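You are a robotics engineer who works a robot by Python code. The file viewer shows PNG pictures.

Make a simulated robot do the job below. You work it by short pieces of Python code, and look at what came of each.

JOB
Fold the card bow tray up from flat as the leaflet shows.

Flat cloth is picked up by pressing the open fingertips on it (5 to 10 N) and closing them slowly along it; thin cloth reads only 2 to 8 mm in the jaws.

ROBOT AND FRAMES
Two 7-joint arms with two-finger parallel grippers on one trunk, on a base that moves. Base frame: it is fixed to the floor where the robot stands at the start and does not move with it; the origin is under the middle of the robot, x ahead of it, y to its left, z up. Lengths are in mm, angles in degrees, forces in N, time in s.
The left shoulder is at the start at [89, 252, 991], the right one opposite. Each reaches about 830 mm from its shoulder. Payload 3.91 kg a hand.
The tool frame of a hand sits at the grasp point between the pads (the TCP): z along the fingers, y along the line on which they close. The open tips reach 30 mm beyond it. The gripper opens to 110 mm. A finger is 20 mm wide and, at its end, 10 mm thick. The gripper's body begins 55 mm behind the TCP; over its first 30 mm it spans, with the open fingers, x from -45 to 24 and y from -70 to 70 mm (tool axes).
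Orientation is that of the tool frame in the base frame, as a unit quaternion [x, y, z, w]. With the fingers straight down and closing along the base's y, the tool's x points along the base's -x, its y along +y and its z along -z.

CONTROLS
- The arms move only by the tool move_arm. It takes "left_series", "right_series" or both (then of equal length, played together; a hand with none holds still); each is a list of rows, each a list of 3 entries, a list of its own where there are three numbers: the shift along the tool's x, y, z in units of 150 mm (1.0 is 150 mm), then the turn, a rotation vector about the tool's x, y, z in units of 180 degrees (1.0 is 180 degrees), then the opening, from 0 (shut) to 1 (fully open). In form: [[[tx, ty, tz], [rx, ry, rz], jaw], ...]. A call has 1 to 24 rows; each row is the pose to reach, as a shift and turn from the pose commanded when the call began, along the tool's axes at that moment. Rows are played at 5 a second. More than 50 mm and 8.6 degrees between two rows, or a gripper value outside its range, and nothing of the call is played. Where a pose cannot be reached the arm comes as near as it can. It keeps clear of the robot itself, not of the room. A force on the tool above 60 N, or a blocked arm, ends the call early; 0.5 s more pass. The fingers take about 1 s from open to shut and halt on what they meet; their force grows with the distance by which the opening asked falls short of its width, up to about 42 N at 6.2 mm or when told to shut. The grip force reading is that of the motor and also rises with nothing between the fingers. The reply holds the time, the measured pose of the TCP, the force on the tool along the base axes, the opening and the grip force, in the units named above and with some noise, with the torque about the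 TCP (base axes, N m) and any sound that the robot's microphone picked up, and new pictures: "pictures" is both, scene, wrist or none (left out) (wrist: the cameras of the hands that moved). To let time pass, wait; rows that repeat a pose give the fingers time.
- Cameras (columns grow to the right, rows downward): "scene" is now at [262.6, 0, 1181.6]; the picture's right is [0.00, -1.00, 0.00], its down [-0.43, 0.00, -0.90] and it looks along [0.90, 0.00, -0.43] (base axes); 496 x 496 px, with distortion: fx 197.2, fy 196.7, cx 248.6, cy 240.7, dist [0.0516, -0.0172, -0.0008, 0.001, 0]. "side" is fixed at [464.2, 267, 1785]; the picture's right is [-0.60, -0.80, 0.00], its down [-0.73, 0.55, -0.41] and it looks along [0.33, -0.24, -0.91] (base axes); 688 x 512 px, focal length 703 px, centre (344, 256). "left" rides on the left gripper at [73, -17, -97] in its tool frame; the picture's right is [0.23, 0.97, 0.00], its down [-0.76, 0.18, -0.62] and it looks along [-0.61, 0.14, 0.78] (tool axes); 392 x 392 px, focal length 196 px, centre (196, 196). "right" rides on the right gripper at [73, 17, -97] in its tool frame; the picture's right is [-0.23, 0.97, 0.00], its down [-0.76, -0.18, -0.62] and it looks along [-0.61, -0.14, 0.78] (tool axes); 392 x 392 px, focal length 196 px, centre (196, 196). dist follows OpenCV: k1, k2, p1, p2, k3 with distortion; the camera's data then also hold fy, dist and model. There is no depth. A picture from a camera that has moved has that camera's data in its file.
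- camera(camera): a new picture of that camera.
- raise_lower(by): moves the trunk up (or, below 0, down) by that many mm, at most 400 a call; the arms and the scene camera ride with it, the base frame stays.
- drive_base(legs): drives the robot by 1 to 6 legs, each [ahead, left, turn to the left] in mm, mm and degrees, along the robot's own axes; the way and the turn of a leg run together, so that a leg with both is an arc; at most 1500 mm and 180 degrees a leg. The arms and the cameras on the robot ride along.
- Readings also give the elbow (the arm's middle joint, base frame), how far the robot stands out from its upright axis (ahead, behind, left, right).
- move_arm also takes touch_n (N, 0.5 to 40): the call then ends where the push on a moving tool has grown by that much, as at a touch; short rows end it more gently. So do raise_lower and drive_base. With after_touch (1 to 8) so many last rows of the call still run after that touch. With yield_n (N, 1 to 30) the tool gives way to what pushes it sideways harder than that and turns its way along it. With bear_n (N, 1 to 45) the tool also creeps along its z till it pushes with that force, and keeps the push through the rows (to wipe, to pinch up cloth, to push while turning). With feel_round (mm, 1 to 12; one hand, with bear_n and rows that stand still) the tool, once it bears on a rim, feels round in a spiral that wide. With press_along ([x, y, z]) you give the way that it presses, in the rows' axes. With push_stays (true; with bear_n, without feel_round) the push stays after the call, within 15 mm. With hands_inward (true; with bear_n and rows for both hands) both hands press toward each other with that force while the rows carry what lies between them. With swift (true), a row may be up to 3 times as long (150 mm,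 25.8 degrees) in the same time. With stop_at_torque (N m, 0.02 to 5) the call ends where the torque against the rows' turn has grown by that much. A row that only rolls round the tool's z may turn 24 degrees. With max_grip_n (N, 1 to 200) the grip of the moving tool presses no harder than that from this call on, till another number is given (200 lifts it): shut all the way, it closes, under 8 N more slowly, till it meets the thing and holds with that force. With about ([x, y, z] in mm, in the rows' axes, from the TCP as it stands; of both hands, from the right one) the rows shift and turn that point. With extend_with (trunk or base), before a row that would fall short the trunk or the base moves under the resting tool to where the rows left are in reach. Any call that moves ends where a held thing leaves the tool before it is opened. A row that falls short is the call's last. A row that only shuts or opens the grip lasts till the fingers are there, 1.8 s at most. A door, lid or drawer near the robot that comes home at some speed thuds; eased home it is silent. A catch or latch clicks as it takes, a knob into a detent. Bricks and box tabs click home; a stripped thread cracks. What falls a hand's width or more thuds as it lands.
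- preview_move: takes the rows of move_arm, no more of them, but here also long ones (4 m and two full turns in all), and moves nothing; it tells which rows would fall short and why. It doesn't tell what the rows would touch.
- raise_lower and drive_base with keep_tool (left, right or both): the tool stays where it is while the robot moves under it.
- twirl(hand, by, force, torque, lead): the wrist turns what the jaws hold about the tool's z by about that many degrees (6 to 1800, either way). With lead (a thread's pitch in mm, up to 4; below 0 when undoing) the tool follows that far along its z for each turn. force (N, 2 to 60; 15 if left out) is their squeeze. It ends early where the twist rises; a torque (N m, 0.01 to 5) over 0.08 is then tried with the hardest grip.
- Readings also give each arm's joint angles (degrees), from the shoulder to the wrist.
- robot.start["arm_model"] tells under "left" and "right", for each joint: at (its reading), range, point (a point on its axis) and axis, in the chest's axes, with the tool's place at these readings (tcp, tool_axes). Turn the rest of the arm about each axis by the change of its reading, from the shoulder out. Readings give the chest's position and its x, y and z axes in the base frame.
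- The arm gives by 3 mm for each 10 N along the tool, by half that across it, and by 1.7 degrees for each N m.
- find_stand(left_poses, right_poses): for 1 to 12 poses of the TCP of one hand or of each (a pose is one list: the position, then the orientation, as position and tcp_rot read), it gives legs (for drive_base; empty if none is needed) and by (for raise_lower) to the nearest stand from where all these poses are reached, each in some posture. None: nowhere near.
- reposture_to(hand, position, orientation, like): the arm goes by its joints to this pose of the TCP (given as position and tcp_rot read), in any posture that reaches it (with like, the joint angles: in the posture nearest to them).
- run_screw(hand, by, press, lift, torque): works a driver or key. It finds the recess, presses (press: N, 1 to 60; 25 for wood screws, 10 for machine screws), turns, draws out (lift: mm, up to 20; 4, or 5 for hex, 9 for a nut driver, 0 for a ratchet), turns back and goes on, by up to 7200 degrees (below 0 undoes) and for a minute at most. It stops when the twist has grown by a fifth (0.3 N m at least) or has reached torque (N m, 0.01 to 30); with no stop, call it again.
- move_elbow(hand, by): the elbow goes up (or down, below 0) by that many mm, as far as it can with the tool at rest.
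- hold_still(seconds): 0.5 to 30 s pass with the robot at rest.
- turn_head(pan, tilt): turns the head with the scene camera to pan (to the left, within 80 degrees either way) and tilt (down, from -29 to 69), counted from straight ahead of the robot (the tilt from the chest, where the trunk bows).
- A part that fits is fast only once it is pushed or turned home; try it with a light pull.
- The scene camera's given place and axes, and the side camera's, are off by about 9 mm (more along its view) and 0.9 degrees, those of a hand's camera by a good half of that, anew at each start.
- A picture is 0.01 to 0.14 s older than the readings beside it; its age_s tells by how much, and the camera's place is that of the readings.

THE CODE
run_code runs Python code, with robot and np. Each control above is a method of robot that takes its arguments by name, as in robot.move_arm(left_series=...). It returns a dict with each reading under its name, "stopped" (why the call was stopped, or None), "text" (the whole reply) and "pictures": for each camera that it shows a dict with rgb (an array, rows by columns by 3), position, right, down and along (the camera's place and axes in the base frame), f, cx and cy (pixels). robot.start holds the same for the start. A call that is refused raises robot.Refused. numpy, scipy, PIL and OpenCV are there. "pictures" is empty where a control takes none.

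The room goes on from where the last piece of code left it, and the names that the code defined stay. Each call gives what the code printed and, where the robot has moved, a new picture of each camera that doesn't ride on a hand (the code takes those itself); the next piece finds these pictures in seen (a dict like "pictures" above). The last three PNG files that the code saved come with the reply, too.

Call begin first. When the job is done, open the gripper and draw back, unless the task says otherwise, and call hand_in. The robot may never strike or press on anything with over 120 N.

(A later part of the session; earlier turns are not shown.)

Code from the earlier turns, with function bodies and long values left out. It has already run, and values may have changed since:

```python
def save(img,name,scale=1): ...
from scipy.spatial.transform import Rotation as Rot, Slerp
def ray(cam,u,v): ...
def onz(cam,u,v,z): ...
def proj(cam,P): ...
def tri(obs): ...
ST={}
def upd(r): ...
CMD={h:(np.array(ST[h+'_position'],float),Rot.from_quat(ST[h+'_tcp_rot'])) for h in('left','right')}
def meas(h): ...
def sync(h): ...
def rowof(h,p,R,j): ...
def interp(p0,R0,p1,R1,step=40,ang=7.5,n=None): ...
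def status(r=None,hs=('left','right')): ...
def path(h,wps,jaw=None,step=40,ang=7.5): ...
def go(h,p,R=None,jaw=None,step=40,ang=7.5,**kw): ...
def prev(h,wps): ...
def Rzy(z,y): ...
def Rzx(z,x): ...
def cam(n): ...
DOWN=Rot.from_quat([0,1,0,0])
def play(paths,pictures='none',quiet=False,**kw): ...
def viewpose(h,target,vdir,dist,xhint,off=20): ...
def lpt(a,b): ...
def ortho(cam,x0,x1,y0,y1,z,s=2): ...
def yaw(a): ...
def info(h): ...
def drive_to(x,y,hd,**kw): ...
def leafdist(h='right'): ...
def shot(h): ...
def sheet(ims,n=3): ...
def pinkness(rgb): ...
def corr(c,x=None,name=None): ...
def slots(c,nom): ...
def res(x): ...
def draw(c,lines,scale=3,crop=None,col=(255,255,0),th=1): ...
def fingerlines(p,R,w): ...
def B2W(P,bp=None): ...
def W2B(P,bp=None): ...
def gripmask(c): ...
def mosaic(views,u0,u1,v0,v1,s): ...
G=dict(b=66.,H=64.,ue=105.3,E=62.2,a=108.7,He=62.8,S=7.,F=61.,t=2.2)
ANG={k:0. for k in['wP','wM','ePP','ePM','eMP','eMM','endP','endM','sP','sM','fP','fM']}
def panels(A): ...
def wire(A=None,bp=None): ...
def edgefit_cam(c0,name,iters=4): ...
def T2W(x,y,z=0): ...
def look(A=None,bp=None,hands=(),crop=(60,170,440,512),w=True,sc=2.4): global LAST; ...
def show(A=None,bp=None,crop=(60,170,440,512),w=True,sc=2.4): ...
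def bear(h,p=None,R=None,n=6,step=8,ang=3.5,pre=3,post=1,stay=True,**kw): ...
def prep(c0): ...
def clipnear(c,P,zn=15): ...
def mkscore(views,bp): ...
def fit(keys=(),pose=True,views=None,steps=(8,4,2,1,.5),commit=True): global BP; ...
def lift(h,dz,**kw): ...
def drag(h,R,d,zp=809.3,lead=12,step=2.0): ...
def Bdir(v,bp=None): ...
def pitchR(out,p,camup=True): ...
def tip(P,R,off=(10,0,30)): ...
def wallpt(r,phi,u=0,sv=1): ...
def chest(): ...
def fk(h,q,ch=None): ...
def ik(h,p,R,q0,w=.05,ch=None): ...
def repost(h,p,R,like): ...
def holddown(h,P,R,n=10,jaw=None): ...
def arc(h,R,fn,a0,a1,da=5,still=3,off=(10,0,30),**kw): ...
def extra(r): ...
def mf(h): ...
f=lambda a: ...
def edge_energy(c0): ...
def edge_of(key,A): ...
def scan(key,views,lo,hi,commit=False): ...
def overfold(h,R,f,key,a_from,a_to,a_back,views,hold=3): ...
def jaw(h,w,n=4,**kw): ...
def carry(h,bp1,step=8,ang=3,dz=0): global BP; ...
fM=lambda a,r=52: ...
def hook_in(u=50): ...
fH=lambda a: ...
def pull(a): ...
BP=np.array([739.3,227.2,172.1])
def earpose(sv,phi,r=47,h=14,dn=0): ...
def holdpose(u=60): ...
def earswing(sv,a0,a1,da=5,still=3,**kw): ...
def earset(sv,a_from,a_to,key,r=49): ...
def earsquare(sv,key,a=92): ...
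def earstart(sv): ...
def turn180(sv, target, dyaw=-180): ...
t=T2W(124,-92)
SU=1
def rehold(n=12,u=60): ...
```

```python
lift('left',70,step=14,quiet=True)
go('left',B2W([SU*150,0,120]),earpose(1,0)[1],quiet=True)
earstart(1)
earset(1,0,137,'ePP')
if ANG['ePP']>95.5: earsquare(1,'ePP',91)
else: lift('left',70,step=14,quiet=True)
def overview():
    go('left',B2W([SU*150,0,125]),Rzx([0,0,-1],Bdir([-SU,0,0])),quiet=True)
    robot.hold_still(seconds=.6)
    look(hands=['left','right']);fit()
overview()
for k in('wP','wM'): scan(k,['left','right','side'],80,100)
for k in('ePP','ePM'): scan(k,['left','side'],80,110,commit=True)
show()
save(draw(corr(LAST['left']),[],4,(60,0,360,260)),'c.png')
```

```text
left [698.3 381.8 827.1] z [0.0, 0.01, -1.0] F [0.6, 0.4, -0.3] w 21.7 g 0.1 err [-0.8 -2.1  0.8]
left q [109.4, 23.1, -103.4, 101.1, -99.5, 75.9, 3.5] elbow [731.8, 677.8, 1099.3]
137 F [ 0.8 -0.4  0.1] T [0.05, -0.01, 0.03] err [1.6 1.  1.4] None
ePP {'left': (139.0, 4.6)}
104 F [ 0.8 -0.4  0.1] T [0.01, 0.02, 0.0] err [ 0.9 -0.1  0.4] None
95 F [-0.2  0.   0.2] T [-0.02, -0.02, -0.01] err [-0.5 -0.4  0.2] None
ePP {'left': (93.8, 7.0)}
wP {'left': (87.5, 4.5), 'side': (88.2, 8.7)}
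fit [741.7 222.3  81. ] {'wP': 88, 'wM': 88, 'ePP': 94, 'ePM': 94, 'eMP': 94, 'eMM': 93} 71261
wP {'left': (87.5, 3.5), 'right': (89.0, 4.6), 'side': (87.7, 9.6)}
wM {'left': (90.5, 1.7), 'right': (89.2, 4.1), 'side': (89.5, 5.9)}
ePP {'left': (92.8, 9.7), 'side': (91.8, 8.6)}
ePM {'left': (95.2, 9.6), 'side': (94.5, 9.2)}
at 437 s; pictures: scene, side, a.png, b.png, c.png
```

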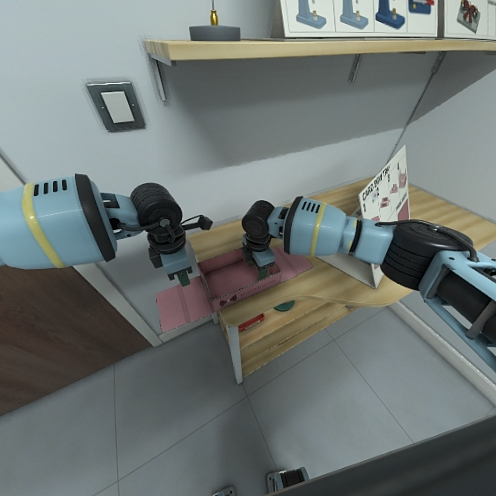

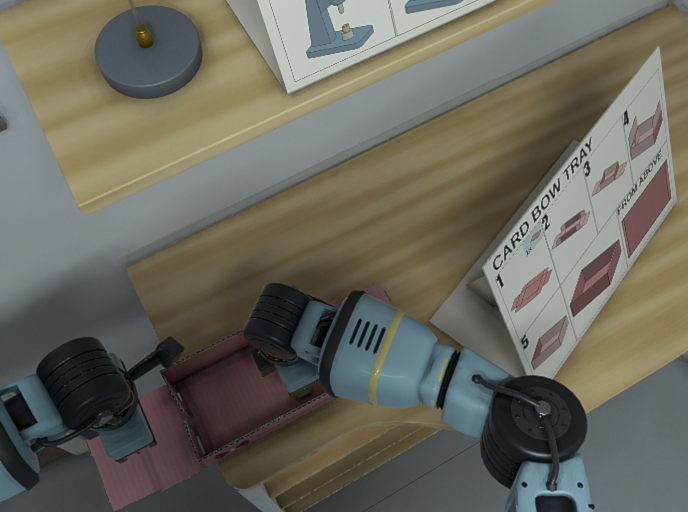

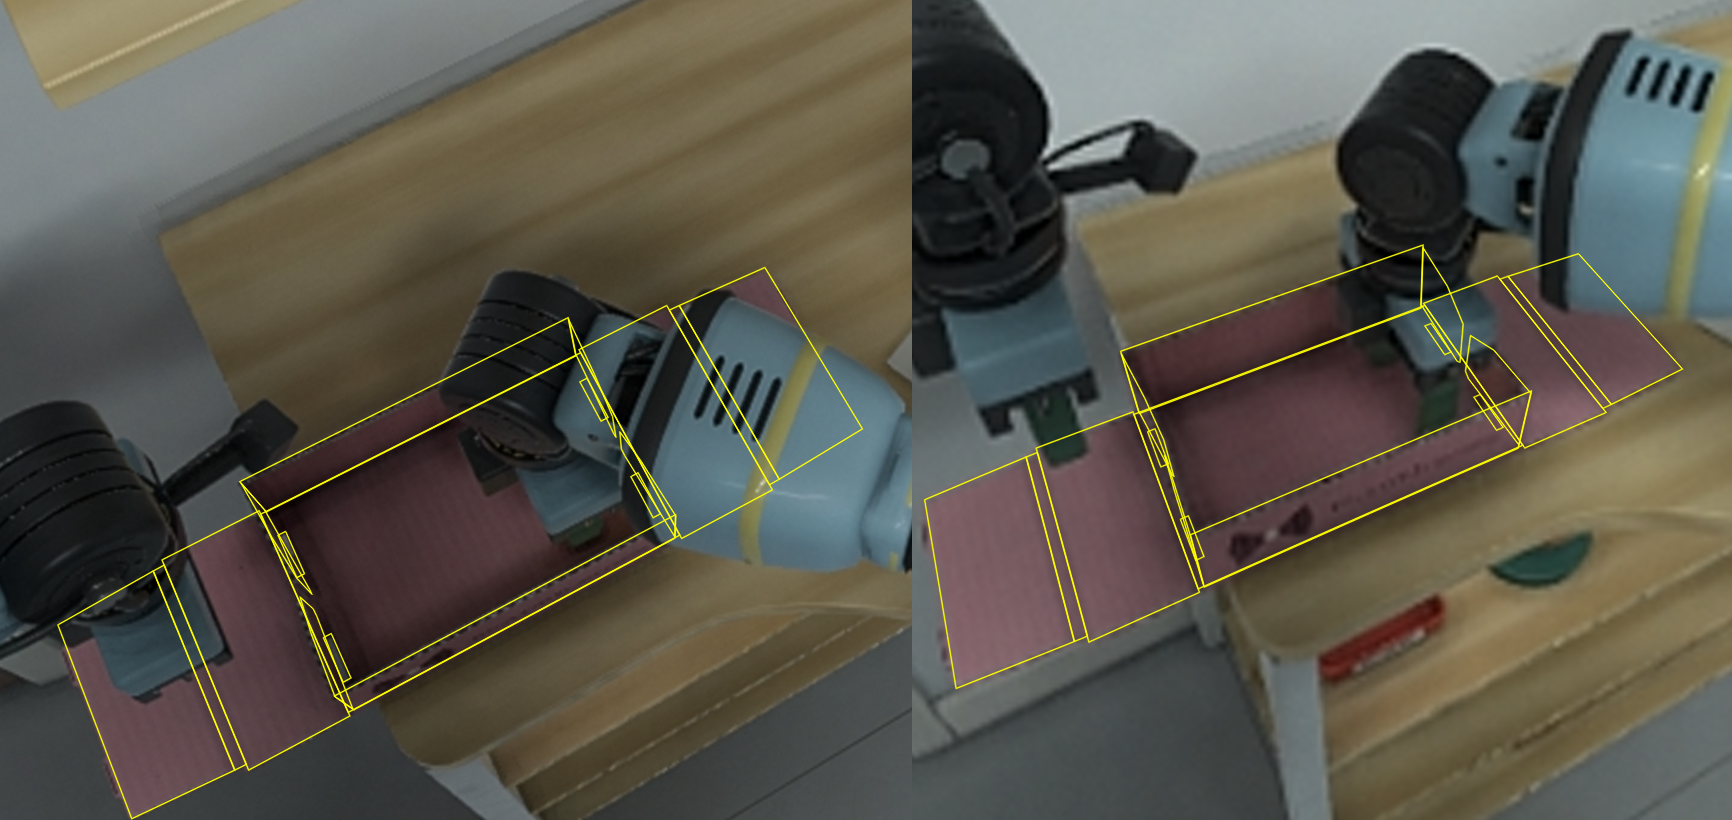

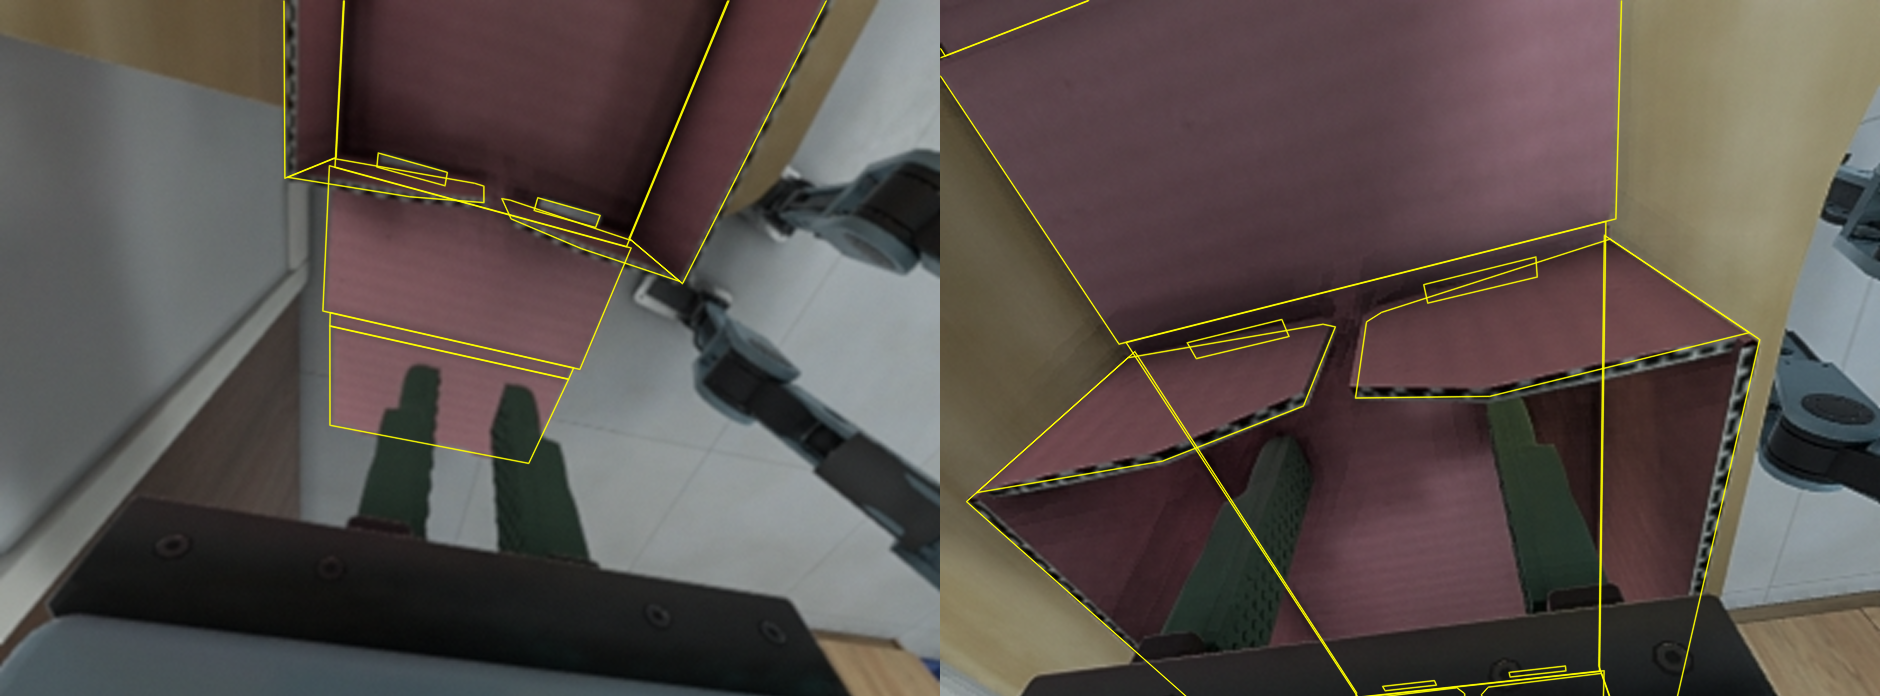

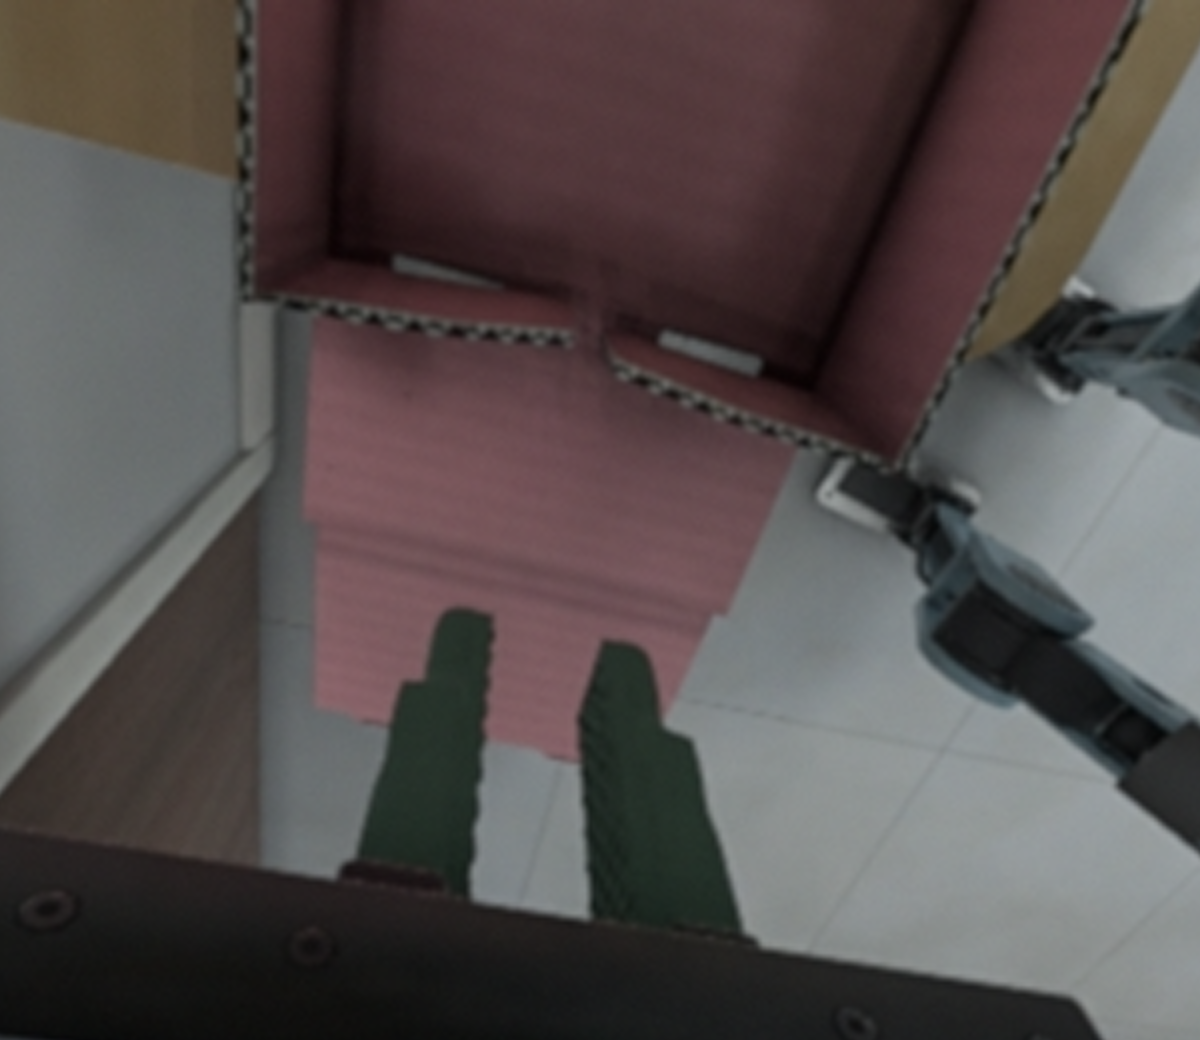

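```python
BP=np.array([741.3,223.0,81.1]);ANG.update(wP=88.3,wM=89.3,ePP=92.5,ePM=94.5)
def E2W(d,h,v=0): return B2W([SU*(G['a']+d),v,h-1.1])
def endpt(phi,r): return E2W(r*np.cos(np.radians(phi)),r*np.sin(np.radians(phi)))
def NU(): return 'P' if SU>0 else 'M'
def endunder():
    Re=pitchR(Bdir([SU,0,0]),42)
    go('left',tip(E2W(160,70),Re),Re,jaw=0,quiet=True)
    go('left',tip(E2W(160,-32),Re),Re,step=20,quiet=True)
    go('left',tip(endpt(-14,119),Re),Re,step=12);info('left')
    return Re
def ef(h):
    f=mf(h);return np.array([f[0]*SU,f[1],f[2]])
Re=endunder()
fe=lambda a:endpt(a,112)
pa_=-14
for a in(10,40,70):
    r=arc('left',Re,fe,pa_,a,da=3);pa_=a
    print(a,ef('left'),ef('right'),r['stopped'])
    if r['stopped'] or np.linalg.norm(mf('left'))>8: break
ANG.update({'end'+NU():60,'s'+NU():10,'f'+NU():10})
look(hands=['left','right']);fit(['end'+NU(),'s'+NU()+'+f'+NU()],pose=False);show()
```

```text
left [781.2 471.4 766.4] z [-0.11, -0.73, -0.67] F [-0.9, 0.5, 0.0] w 0.0 g 32.4 err [ 0.7 -1.7  1.3]
left q [84.9, 53.1, -90.2, 94.0, -65.4, 31.7, -63.9] elbow [674.8, 855.9, 1025.0]
10 [ 0.5  0.5 -0.5] [-0.2  0.1  9.3] None
40 [ 0.5 -0.  -0.5] [-0.1  0.5  9.4] None
70 [ 1.3 -0.  -0.2] [-0.3  0.1  9. ] None
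fit [741.3 223.   81.1] {'wP': 88, 'wM': 89, 'ePP': 92, 'ePM': 94, 'eMP': 94, 'eMM': 93, 'endP': 65, 'sP': 8, 'fP': 8} 59862
at 449 s; pictures: scene, side, a.png, b.png
```

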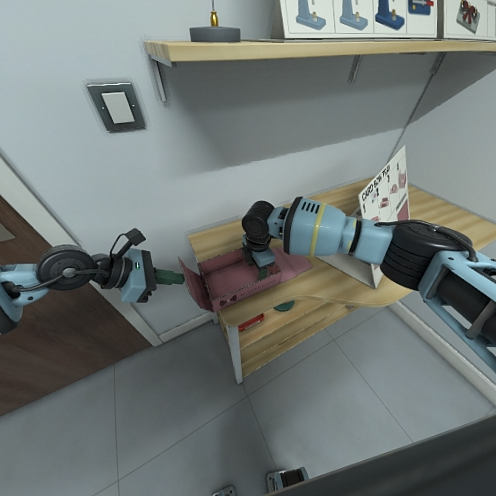

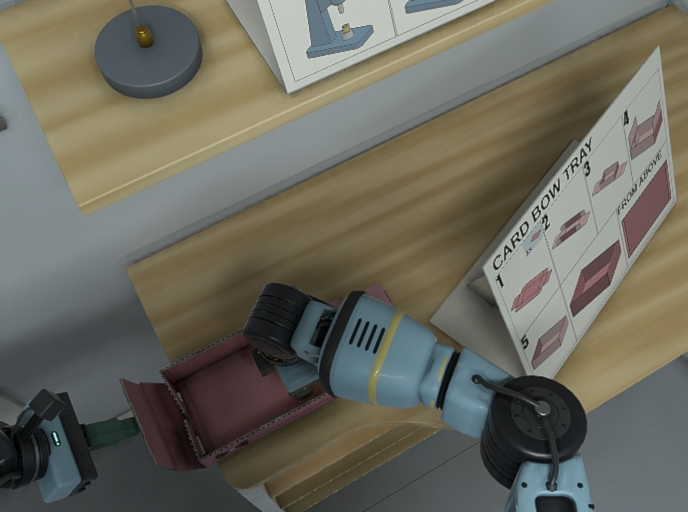

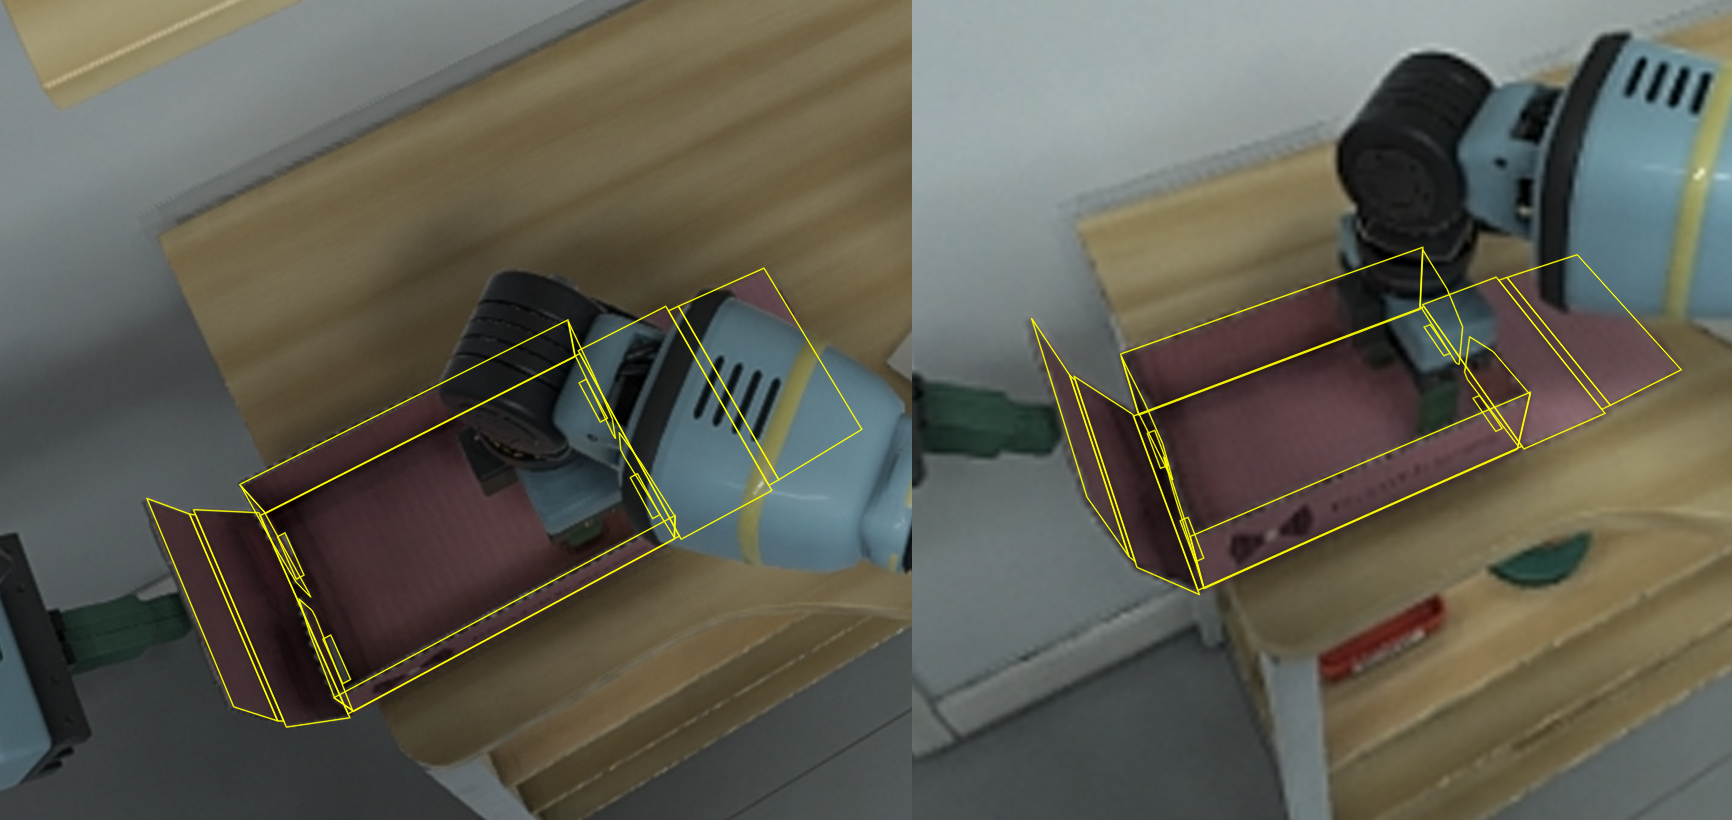

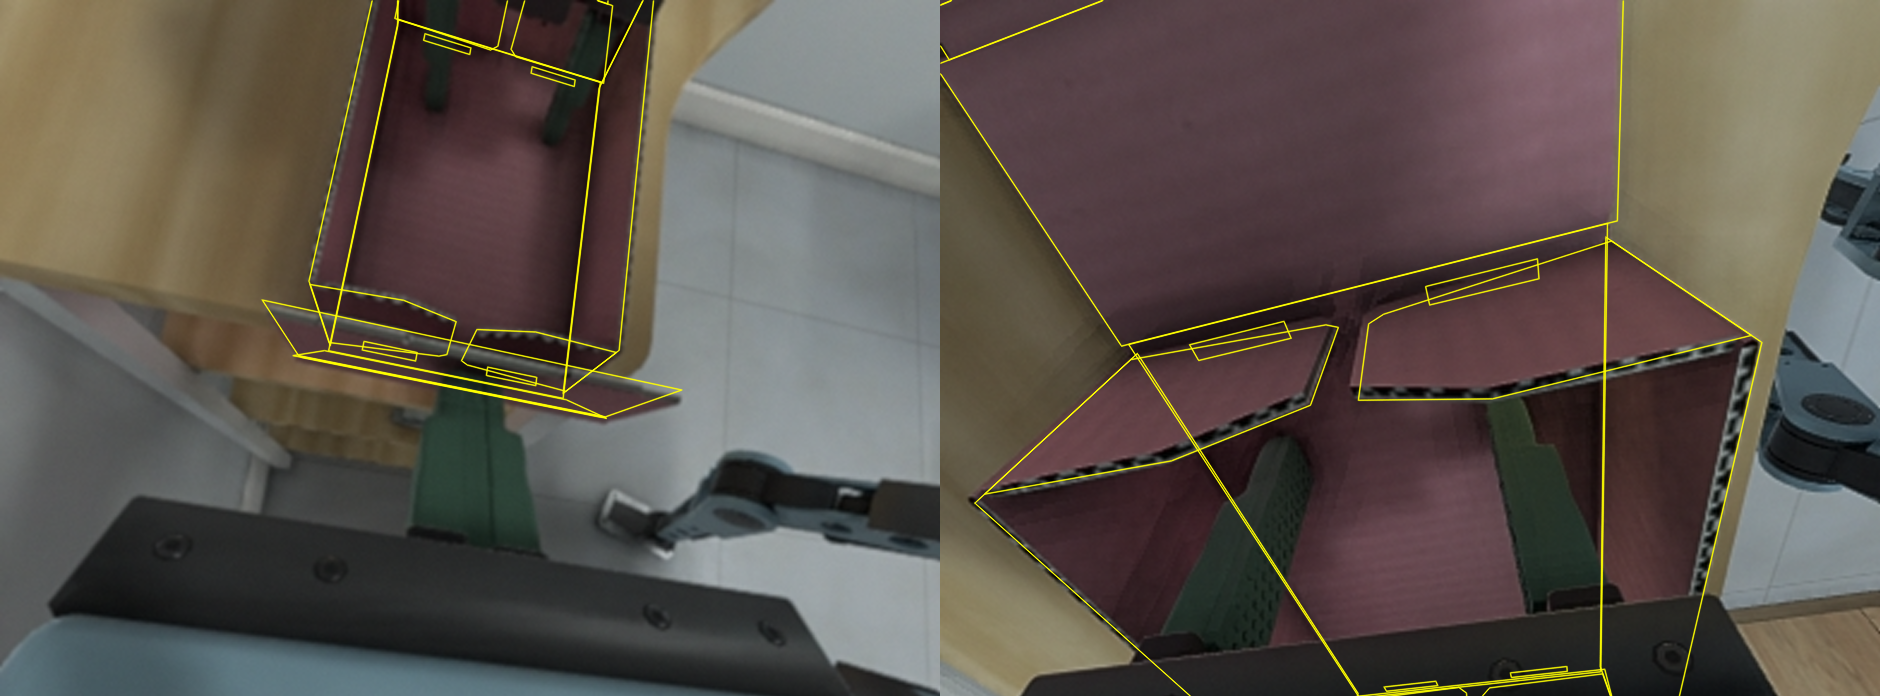

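```python
def endfit(a,b,hands=('left',)):
    n=NU();ANG.update({'end'+n:a,'s'+n:b/2,'f'+n:b/2})
    look(hands=hands);fit(['end'+n,'s'+n+'+f'+n],pose=False)
for a in(90,98,104):
    r=arc('left',Re,lambda a:endpt(a,112-max(0,a-90)*.3),pa_,a,da=3);pa_=a
    print(a,ef('left'),ef('right'),r['stopped'])
endfit(90,30);show()
import shutil;shutil.copy('a.png','c.png')
r=arc('left',Re,fe,104,40,da=4,still=5)
endfit(55,10);show()
```

```text
90 [ 0.6 -0.  -0.5] [-0.2  0.2  8.8] None
98 [ 1.2 -0.5  1.2] [-0.2  0.5  9.1] None
104 [2.3 0.3 0. ] [-0.4  0.1  9.2] None
fit [741.3 223.   81.1] {'wP': 88, 'wM': 89, 'ePP': 92, 'ePM': 94, 'eMP': 94, 'eMM': 93, 'endP': 90, 'sP': 17, 'fP': 17} 26712
fit [741.3 223.   81.1] {'wP': 88, 'wM': 89, 'ePP': 92, 'ePM': 94, 'eMP': 94, 'eMM': 93, 'endP': 60, 'sP': 5, 'fP': 5} 32507
at 458 s; pictures: scene, side, c.png, a.png, b.png
```

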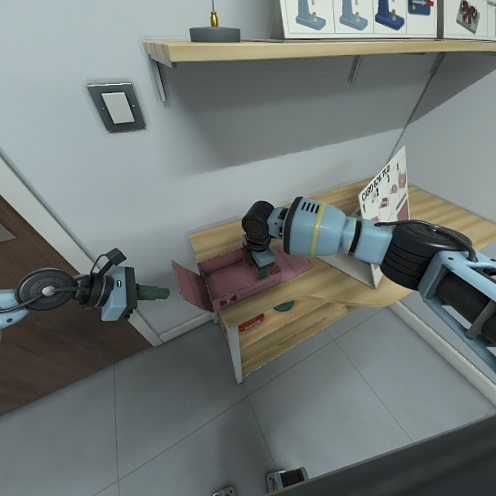

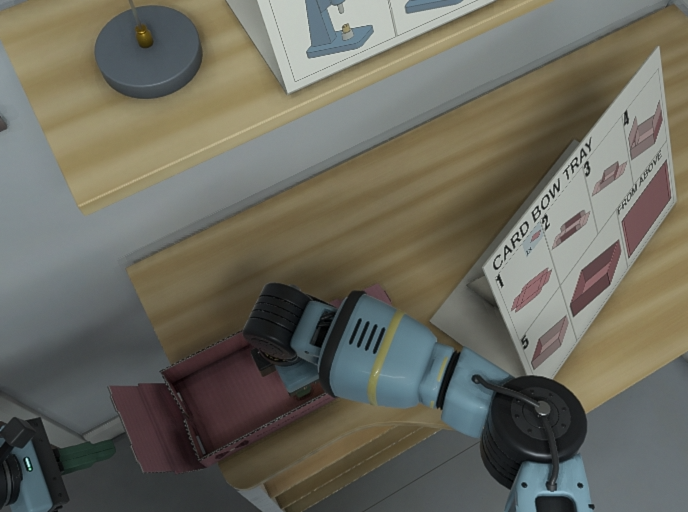

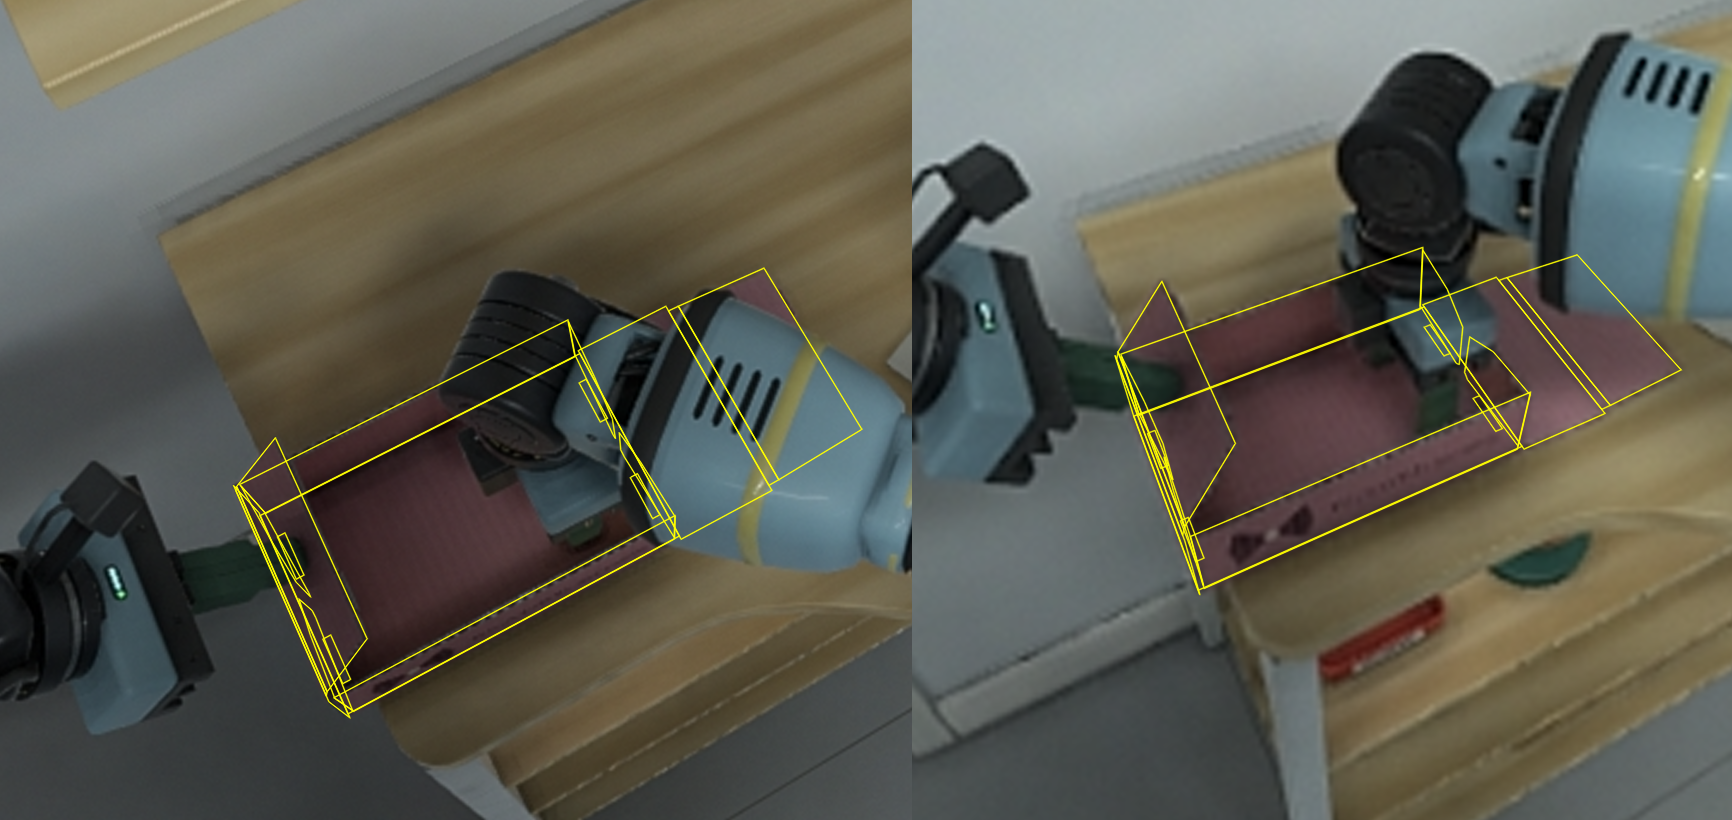

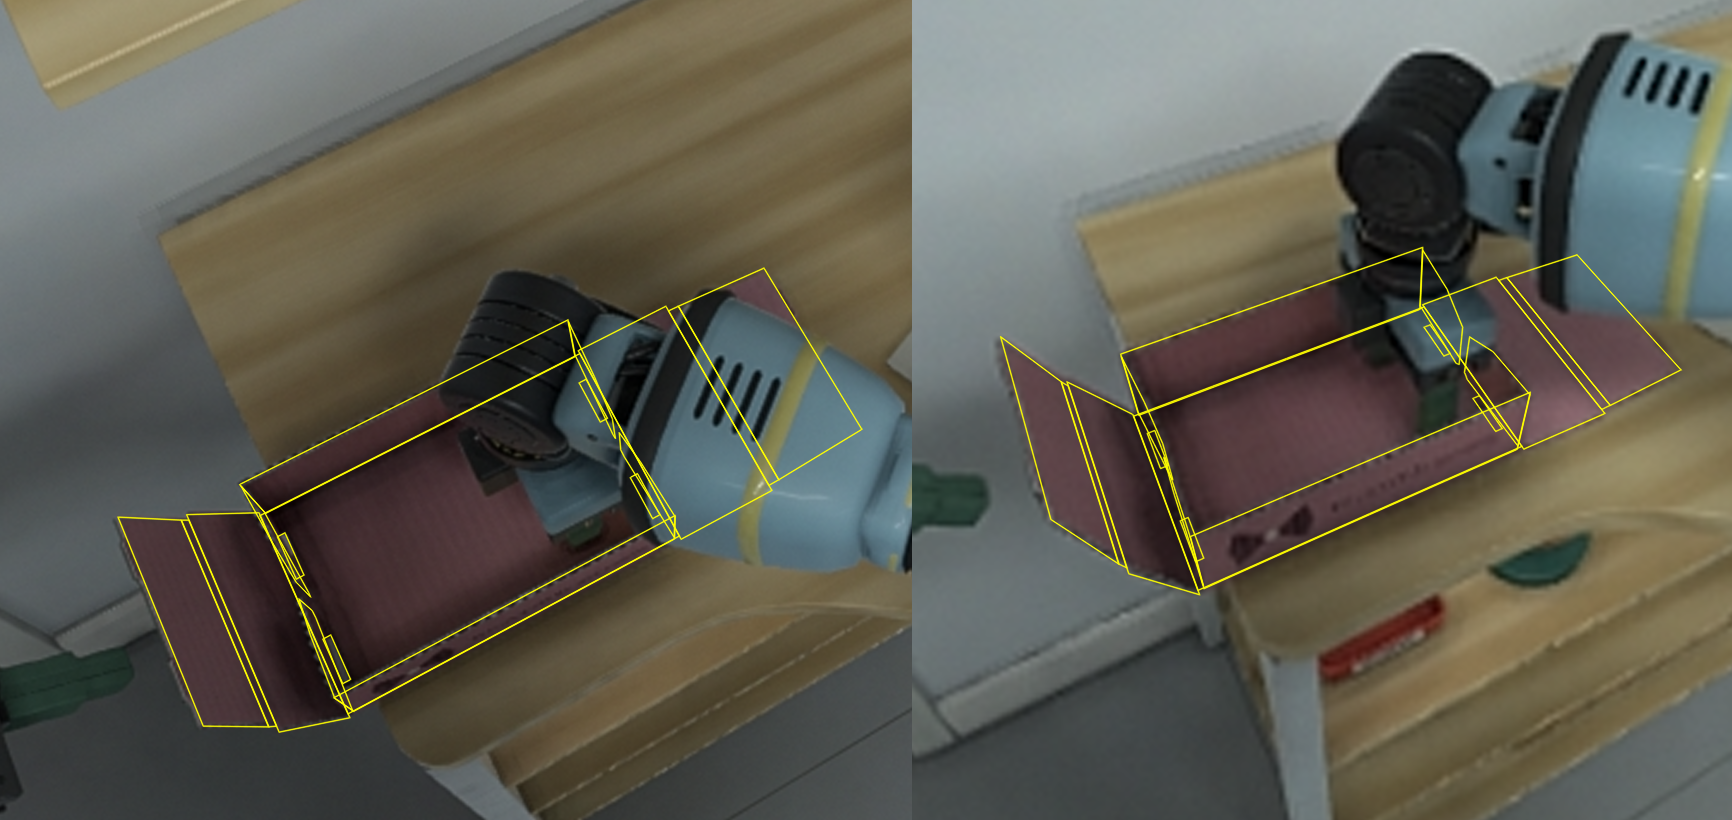

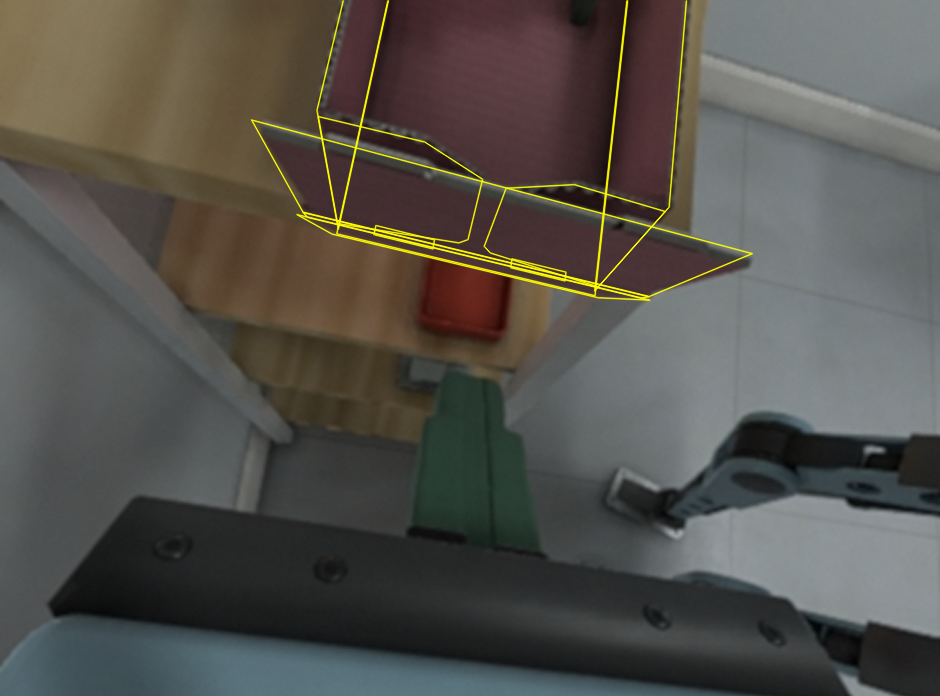

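```python
go('left',tip(E2W(170,150),Re),Re,quiet=True)
lift('right',20,step=8,quiet=True)
go('right',B2W([-SU*25,0,60]),step=12,quiet=True)
lift('right',68,quiet=True)
t=T2W(124,-92)
turn180(-1,[t[0],t[1],-98.5])
BP[2]+=360
look(hands=['right']);fit(['endP'])
for k in('wP','wM'): scan(k,['right','side'],80,100)
show()
```

```text
right q [106.7, 4.8, -81.1, 52.7, 77.9, -90.8, -56.3] elbow [516.9, 111.0, 1095.4]
195
right [807.5 214.6 840.2] z [-0.0, 0.0, -1.0] F [-0.2, -0.3, 0.7] w 30.0 g 0.0 err [0.5 1.9 2.9]
right [807.5 214.6 840.3] z [-0.0, 0.0, -1.0] F [-0.6, 0.2, 0.9] w 2.6 g 2.2 err [0.5 1.9 3. ]
right [731.3 157.4 838.6] z [0.0, 0.0, -1.0] F [0.4, -0.2, -0.2] w 2.6 g 2.3 err [ 0.6 -0.   1.3]
140
right [673.9 232.9 837.8] z [-0.0, -0.0, -1.0] F [1.1, 0.0, 0.4] w 2.9 g 2.2 err [-0.5 -0.3  0.5]
right q [85.4, 21.0, -69.4, 95.0, 61.7, -99.9, 142.2] elbow [433.5, 40.3, 989.4]
fit [738.7 223.3 261.2] {'wP': 88, 'wM': 89, 'ePP': 92, 'ePM': 94, 'eMP': 94, 'eMM': 93, 'endP': 59, 'sP': 5, 'fP': 5} 47511
wP {'right': (90.3, 10.7), 'side': (87.3, 8.0)}
wM {'right': (87.7, 12.0), 'side': (90.5, 5.9)}
at 484 s; pictures: scene, side, a.png, b.png
```

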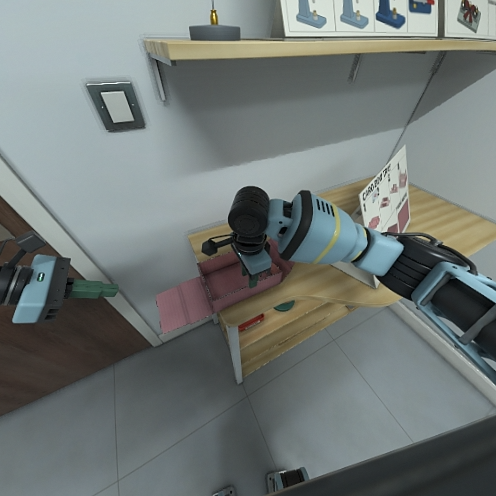

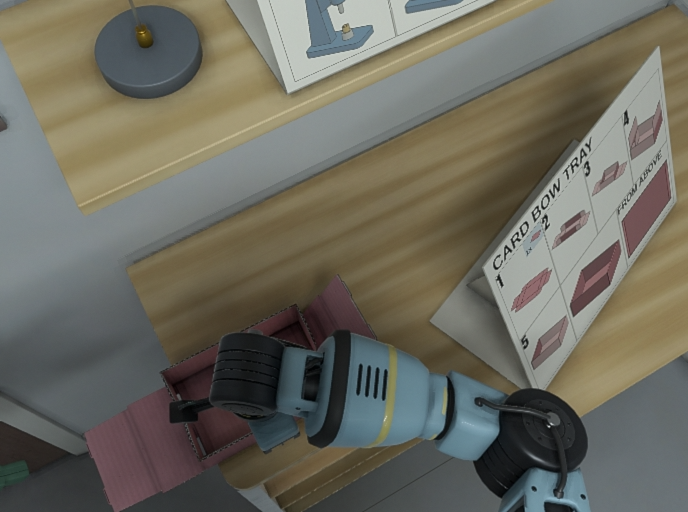

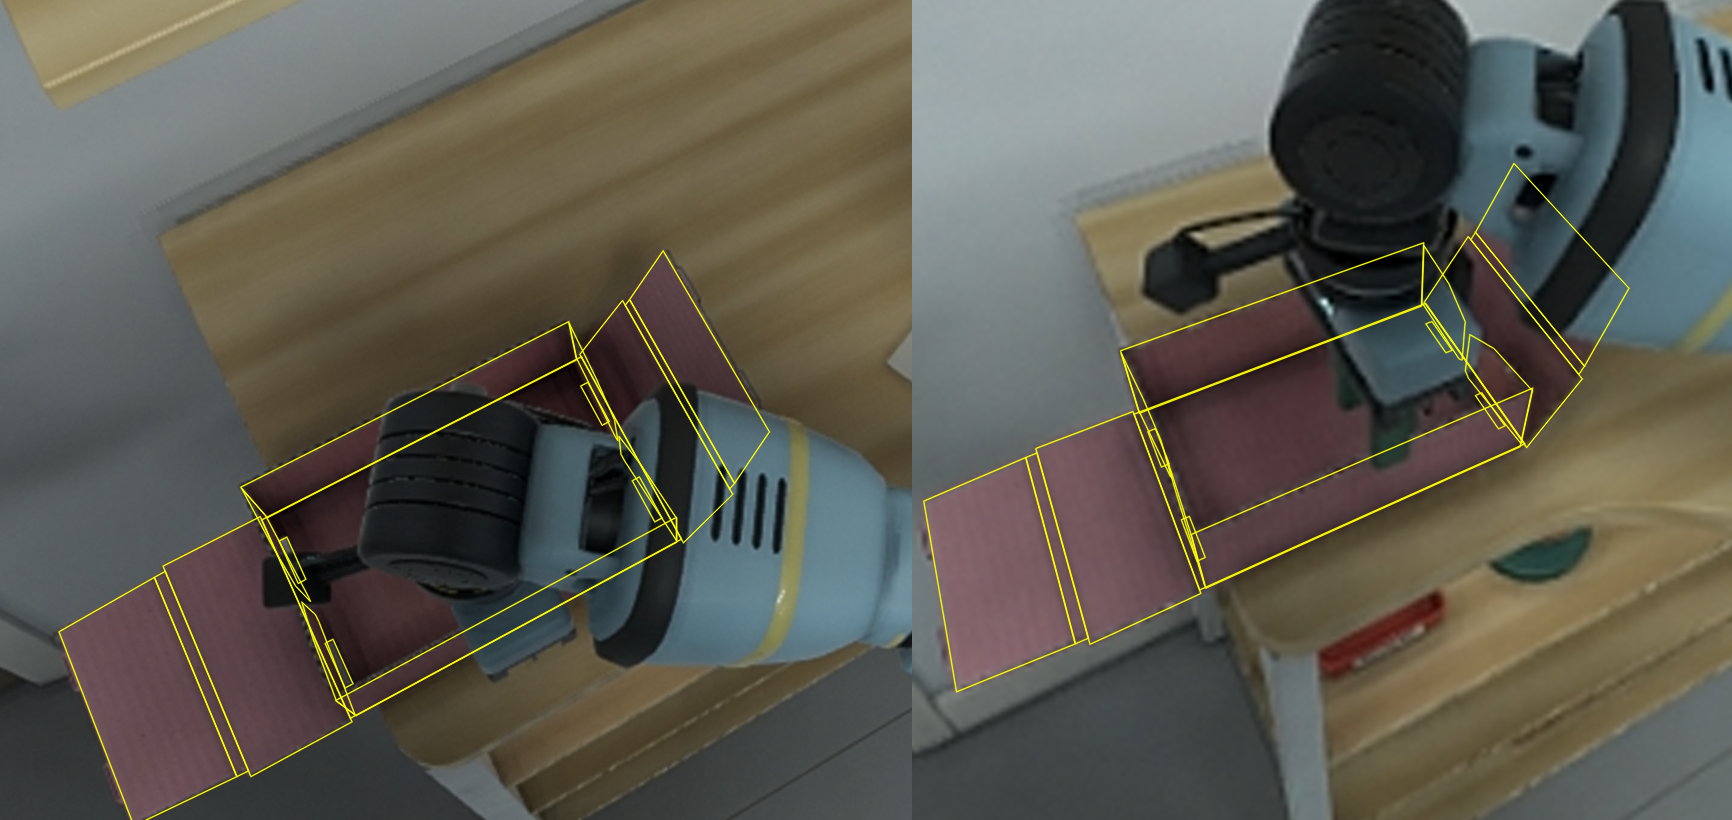

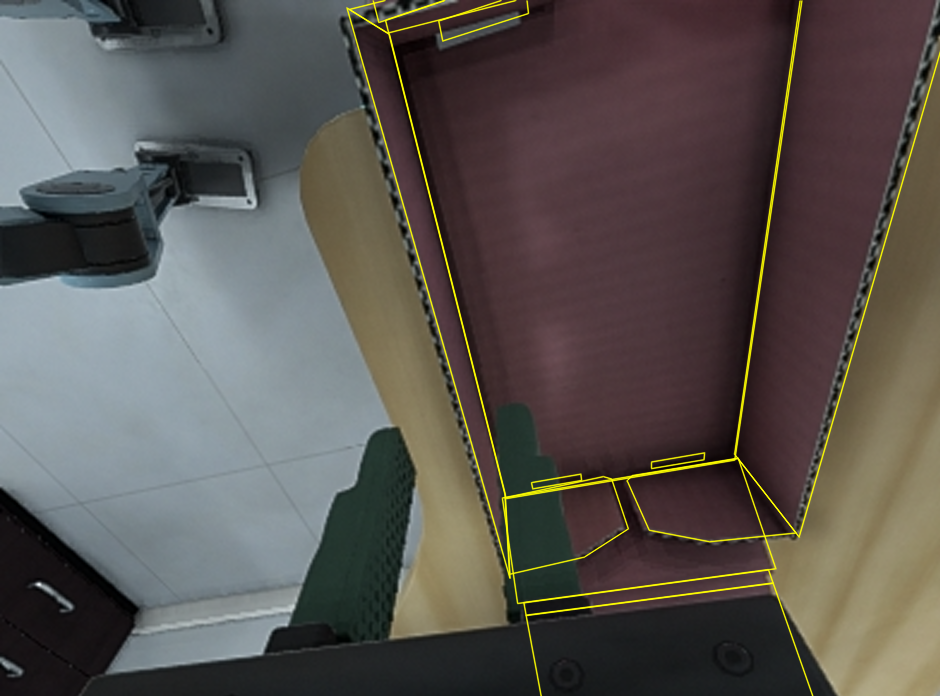

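```python
SU=-1;ANG.update(wP=88.8,wM=89)
rehold(14,u=45)
overview();show();shutil.copy('b.png','c.png')
for k in('wP','wM'): scan(k,['left','right','side'],80,100)
for k in('eMP','eMM'): scan(k,['left','side'],80,110,commit=True)
Re=endunder()
r=arc('left',Re,fe,-14,50,da=3.5);print(ef('left'))
r=arc('left',Re,fe,50,90,da=3);print(ef('left'))
r=arc('left',Re,lambda a:endpt(a,112-max(0,a-90)*.3),90,104,da=3);print(ef('left'),ef('right'))
endfit(90,30)
r=arc('left',Re,fe,104,45,da=4,still=5)
endfit(60,10);show()
```

```text
right q [106.7, 22.2, -83.0, 81.0, 80.8, -91.9, -45.6] elbow [464.7, 21.9, 1090.6]
152
right [732.  179.9 813.5] z [0.0, 0.0, -1.0] F [-3.0, -0.6, 12.0] w 61.1 g 0.0 err [0.2 1.  7.4]
[-0.03, 0.07, -0.01]
149
fit [740.2 223.8 261.2] {'wP': 89, 'wM': 89, 'ePP': 92, 'ePM': 94, 'eMP': 94, 'eMM': 93, 'endP': 59, 'sP': 5, 'fP': 5} 73371
wP {'left': (89.0, 1.7), 'right': (87.6, 4.9), 'side': (88.5, 5.5)}
wM {'left': (88.3, 3.3), 'right': (90.5, 5.5), 'side': (89.2, 8.3)}
eMP {'left': (92.5, 10.0), 'side': (93.0, 8.8)}
eMM {'left': (92.3, 9.5), 'side': (92.5, 10.4)}
left [779.5 472.7 767.3] z [-0.11, -0.74, -0.67] F [0.5, 0.2, 0.4] w 0.0 g 32.4 err [ 0.8 -1.3  2.2]
left q [85.3, 53.4, -91.6, 94.4, -64.3, 30.7, -64.4] elbow [674.6, 859.0, 1028.9]
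[ 0.7 -0.2 -0.5]
[ 0.9 -0.1  0.1]
[ 2.1  0.4 -0.1] [-0.9 -1.8 11. ]
fit [740.2 223.8 261.2] {'wP': 89, 'wM': 89, 'ePP': 92, 'ePM': 94, 'eMP': 92, 'eMM': 92, 'endP': 59, 'endM': 91, 'sP': 5, 'sM': 18, 'fP': 5, 'fM': 18} 25038
fit [740.2 223.8 261.2] {'wP': 89, 'wM': 89, 'ePP': 92, 'ePM': 94, 'eMP': 92, 'eMM': 92, 'endP': 59, 'endM': 62, 'sP': 5, 'sM': 2, 'fP': 5, 'fM': 2} 31362
at 515 s; pictures: scene, side, c.png, a.png, b.png
```

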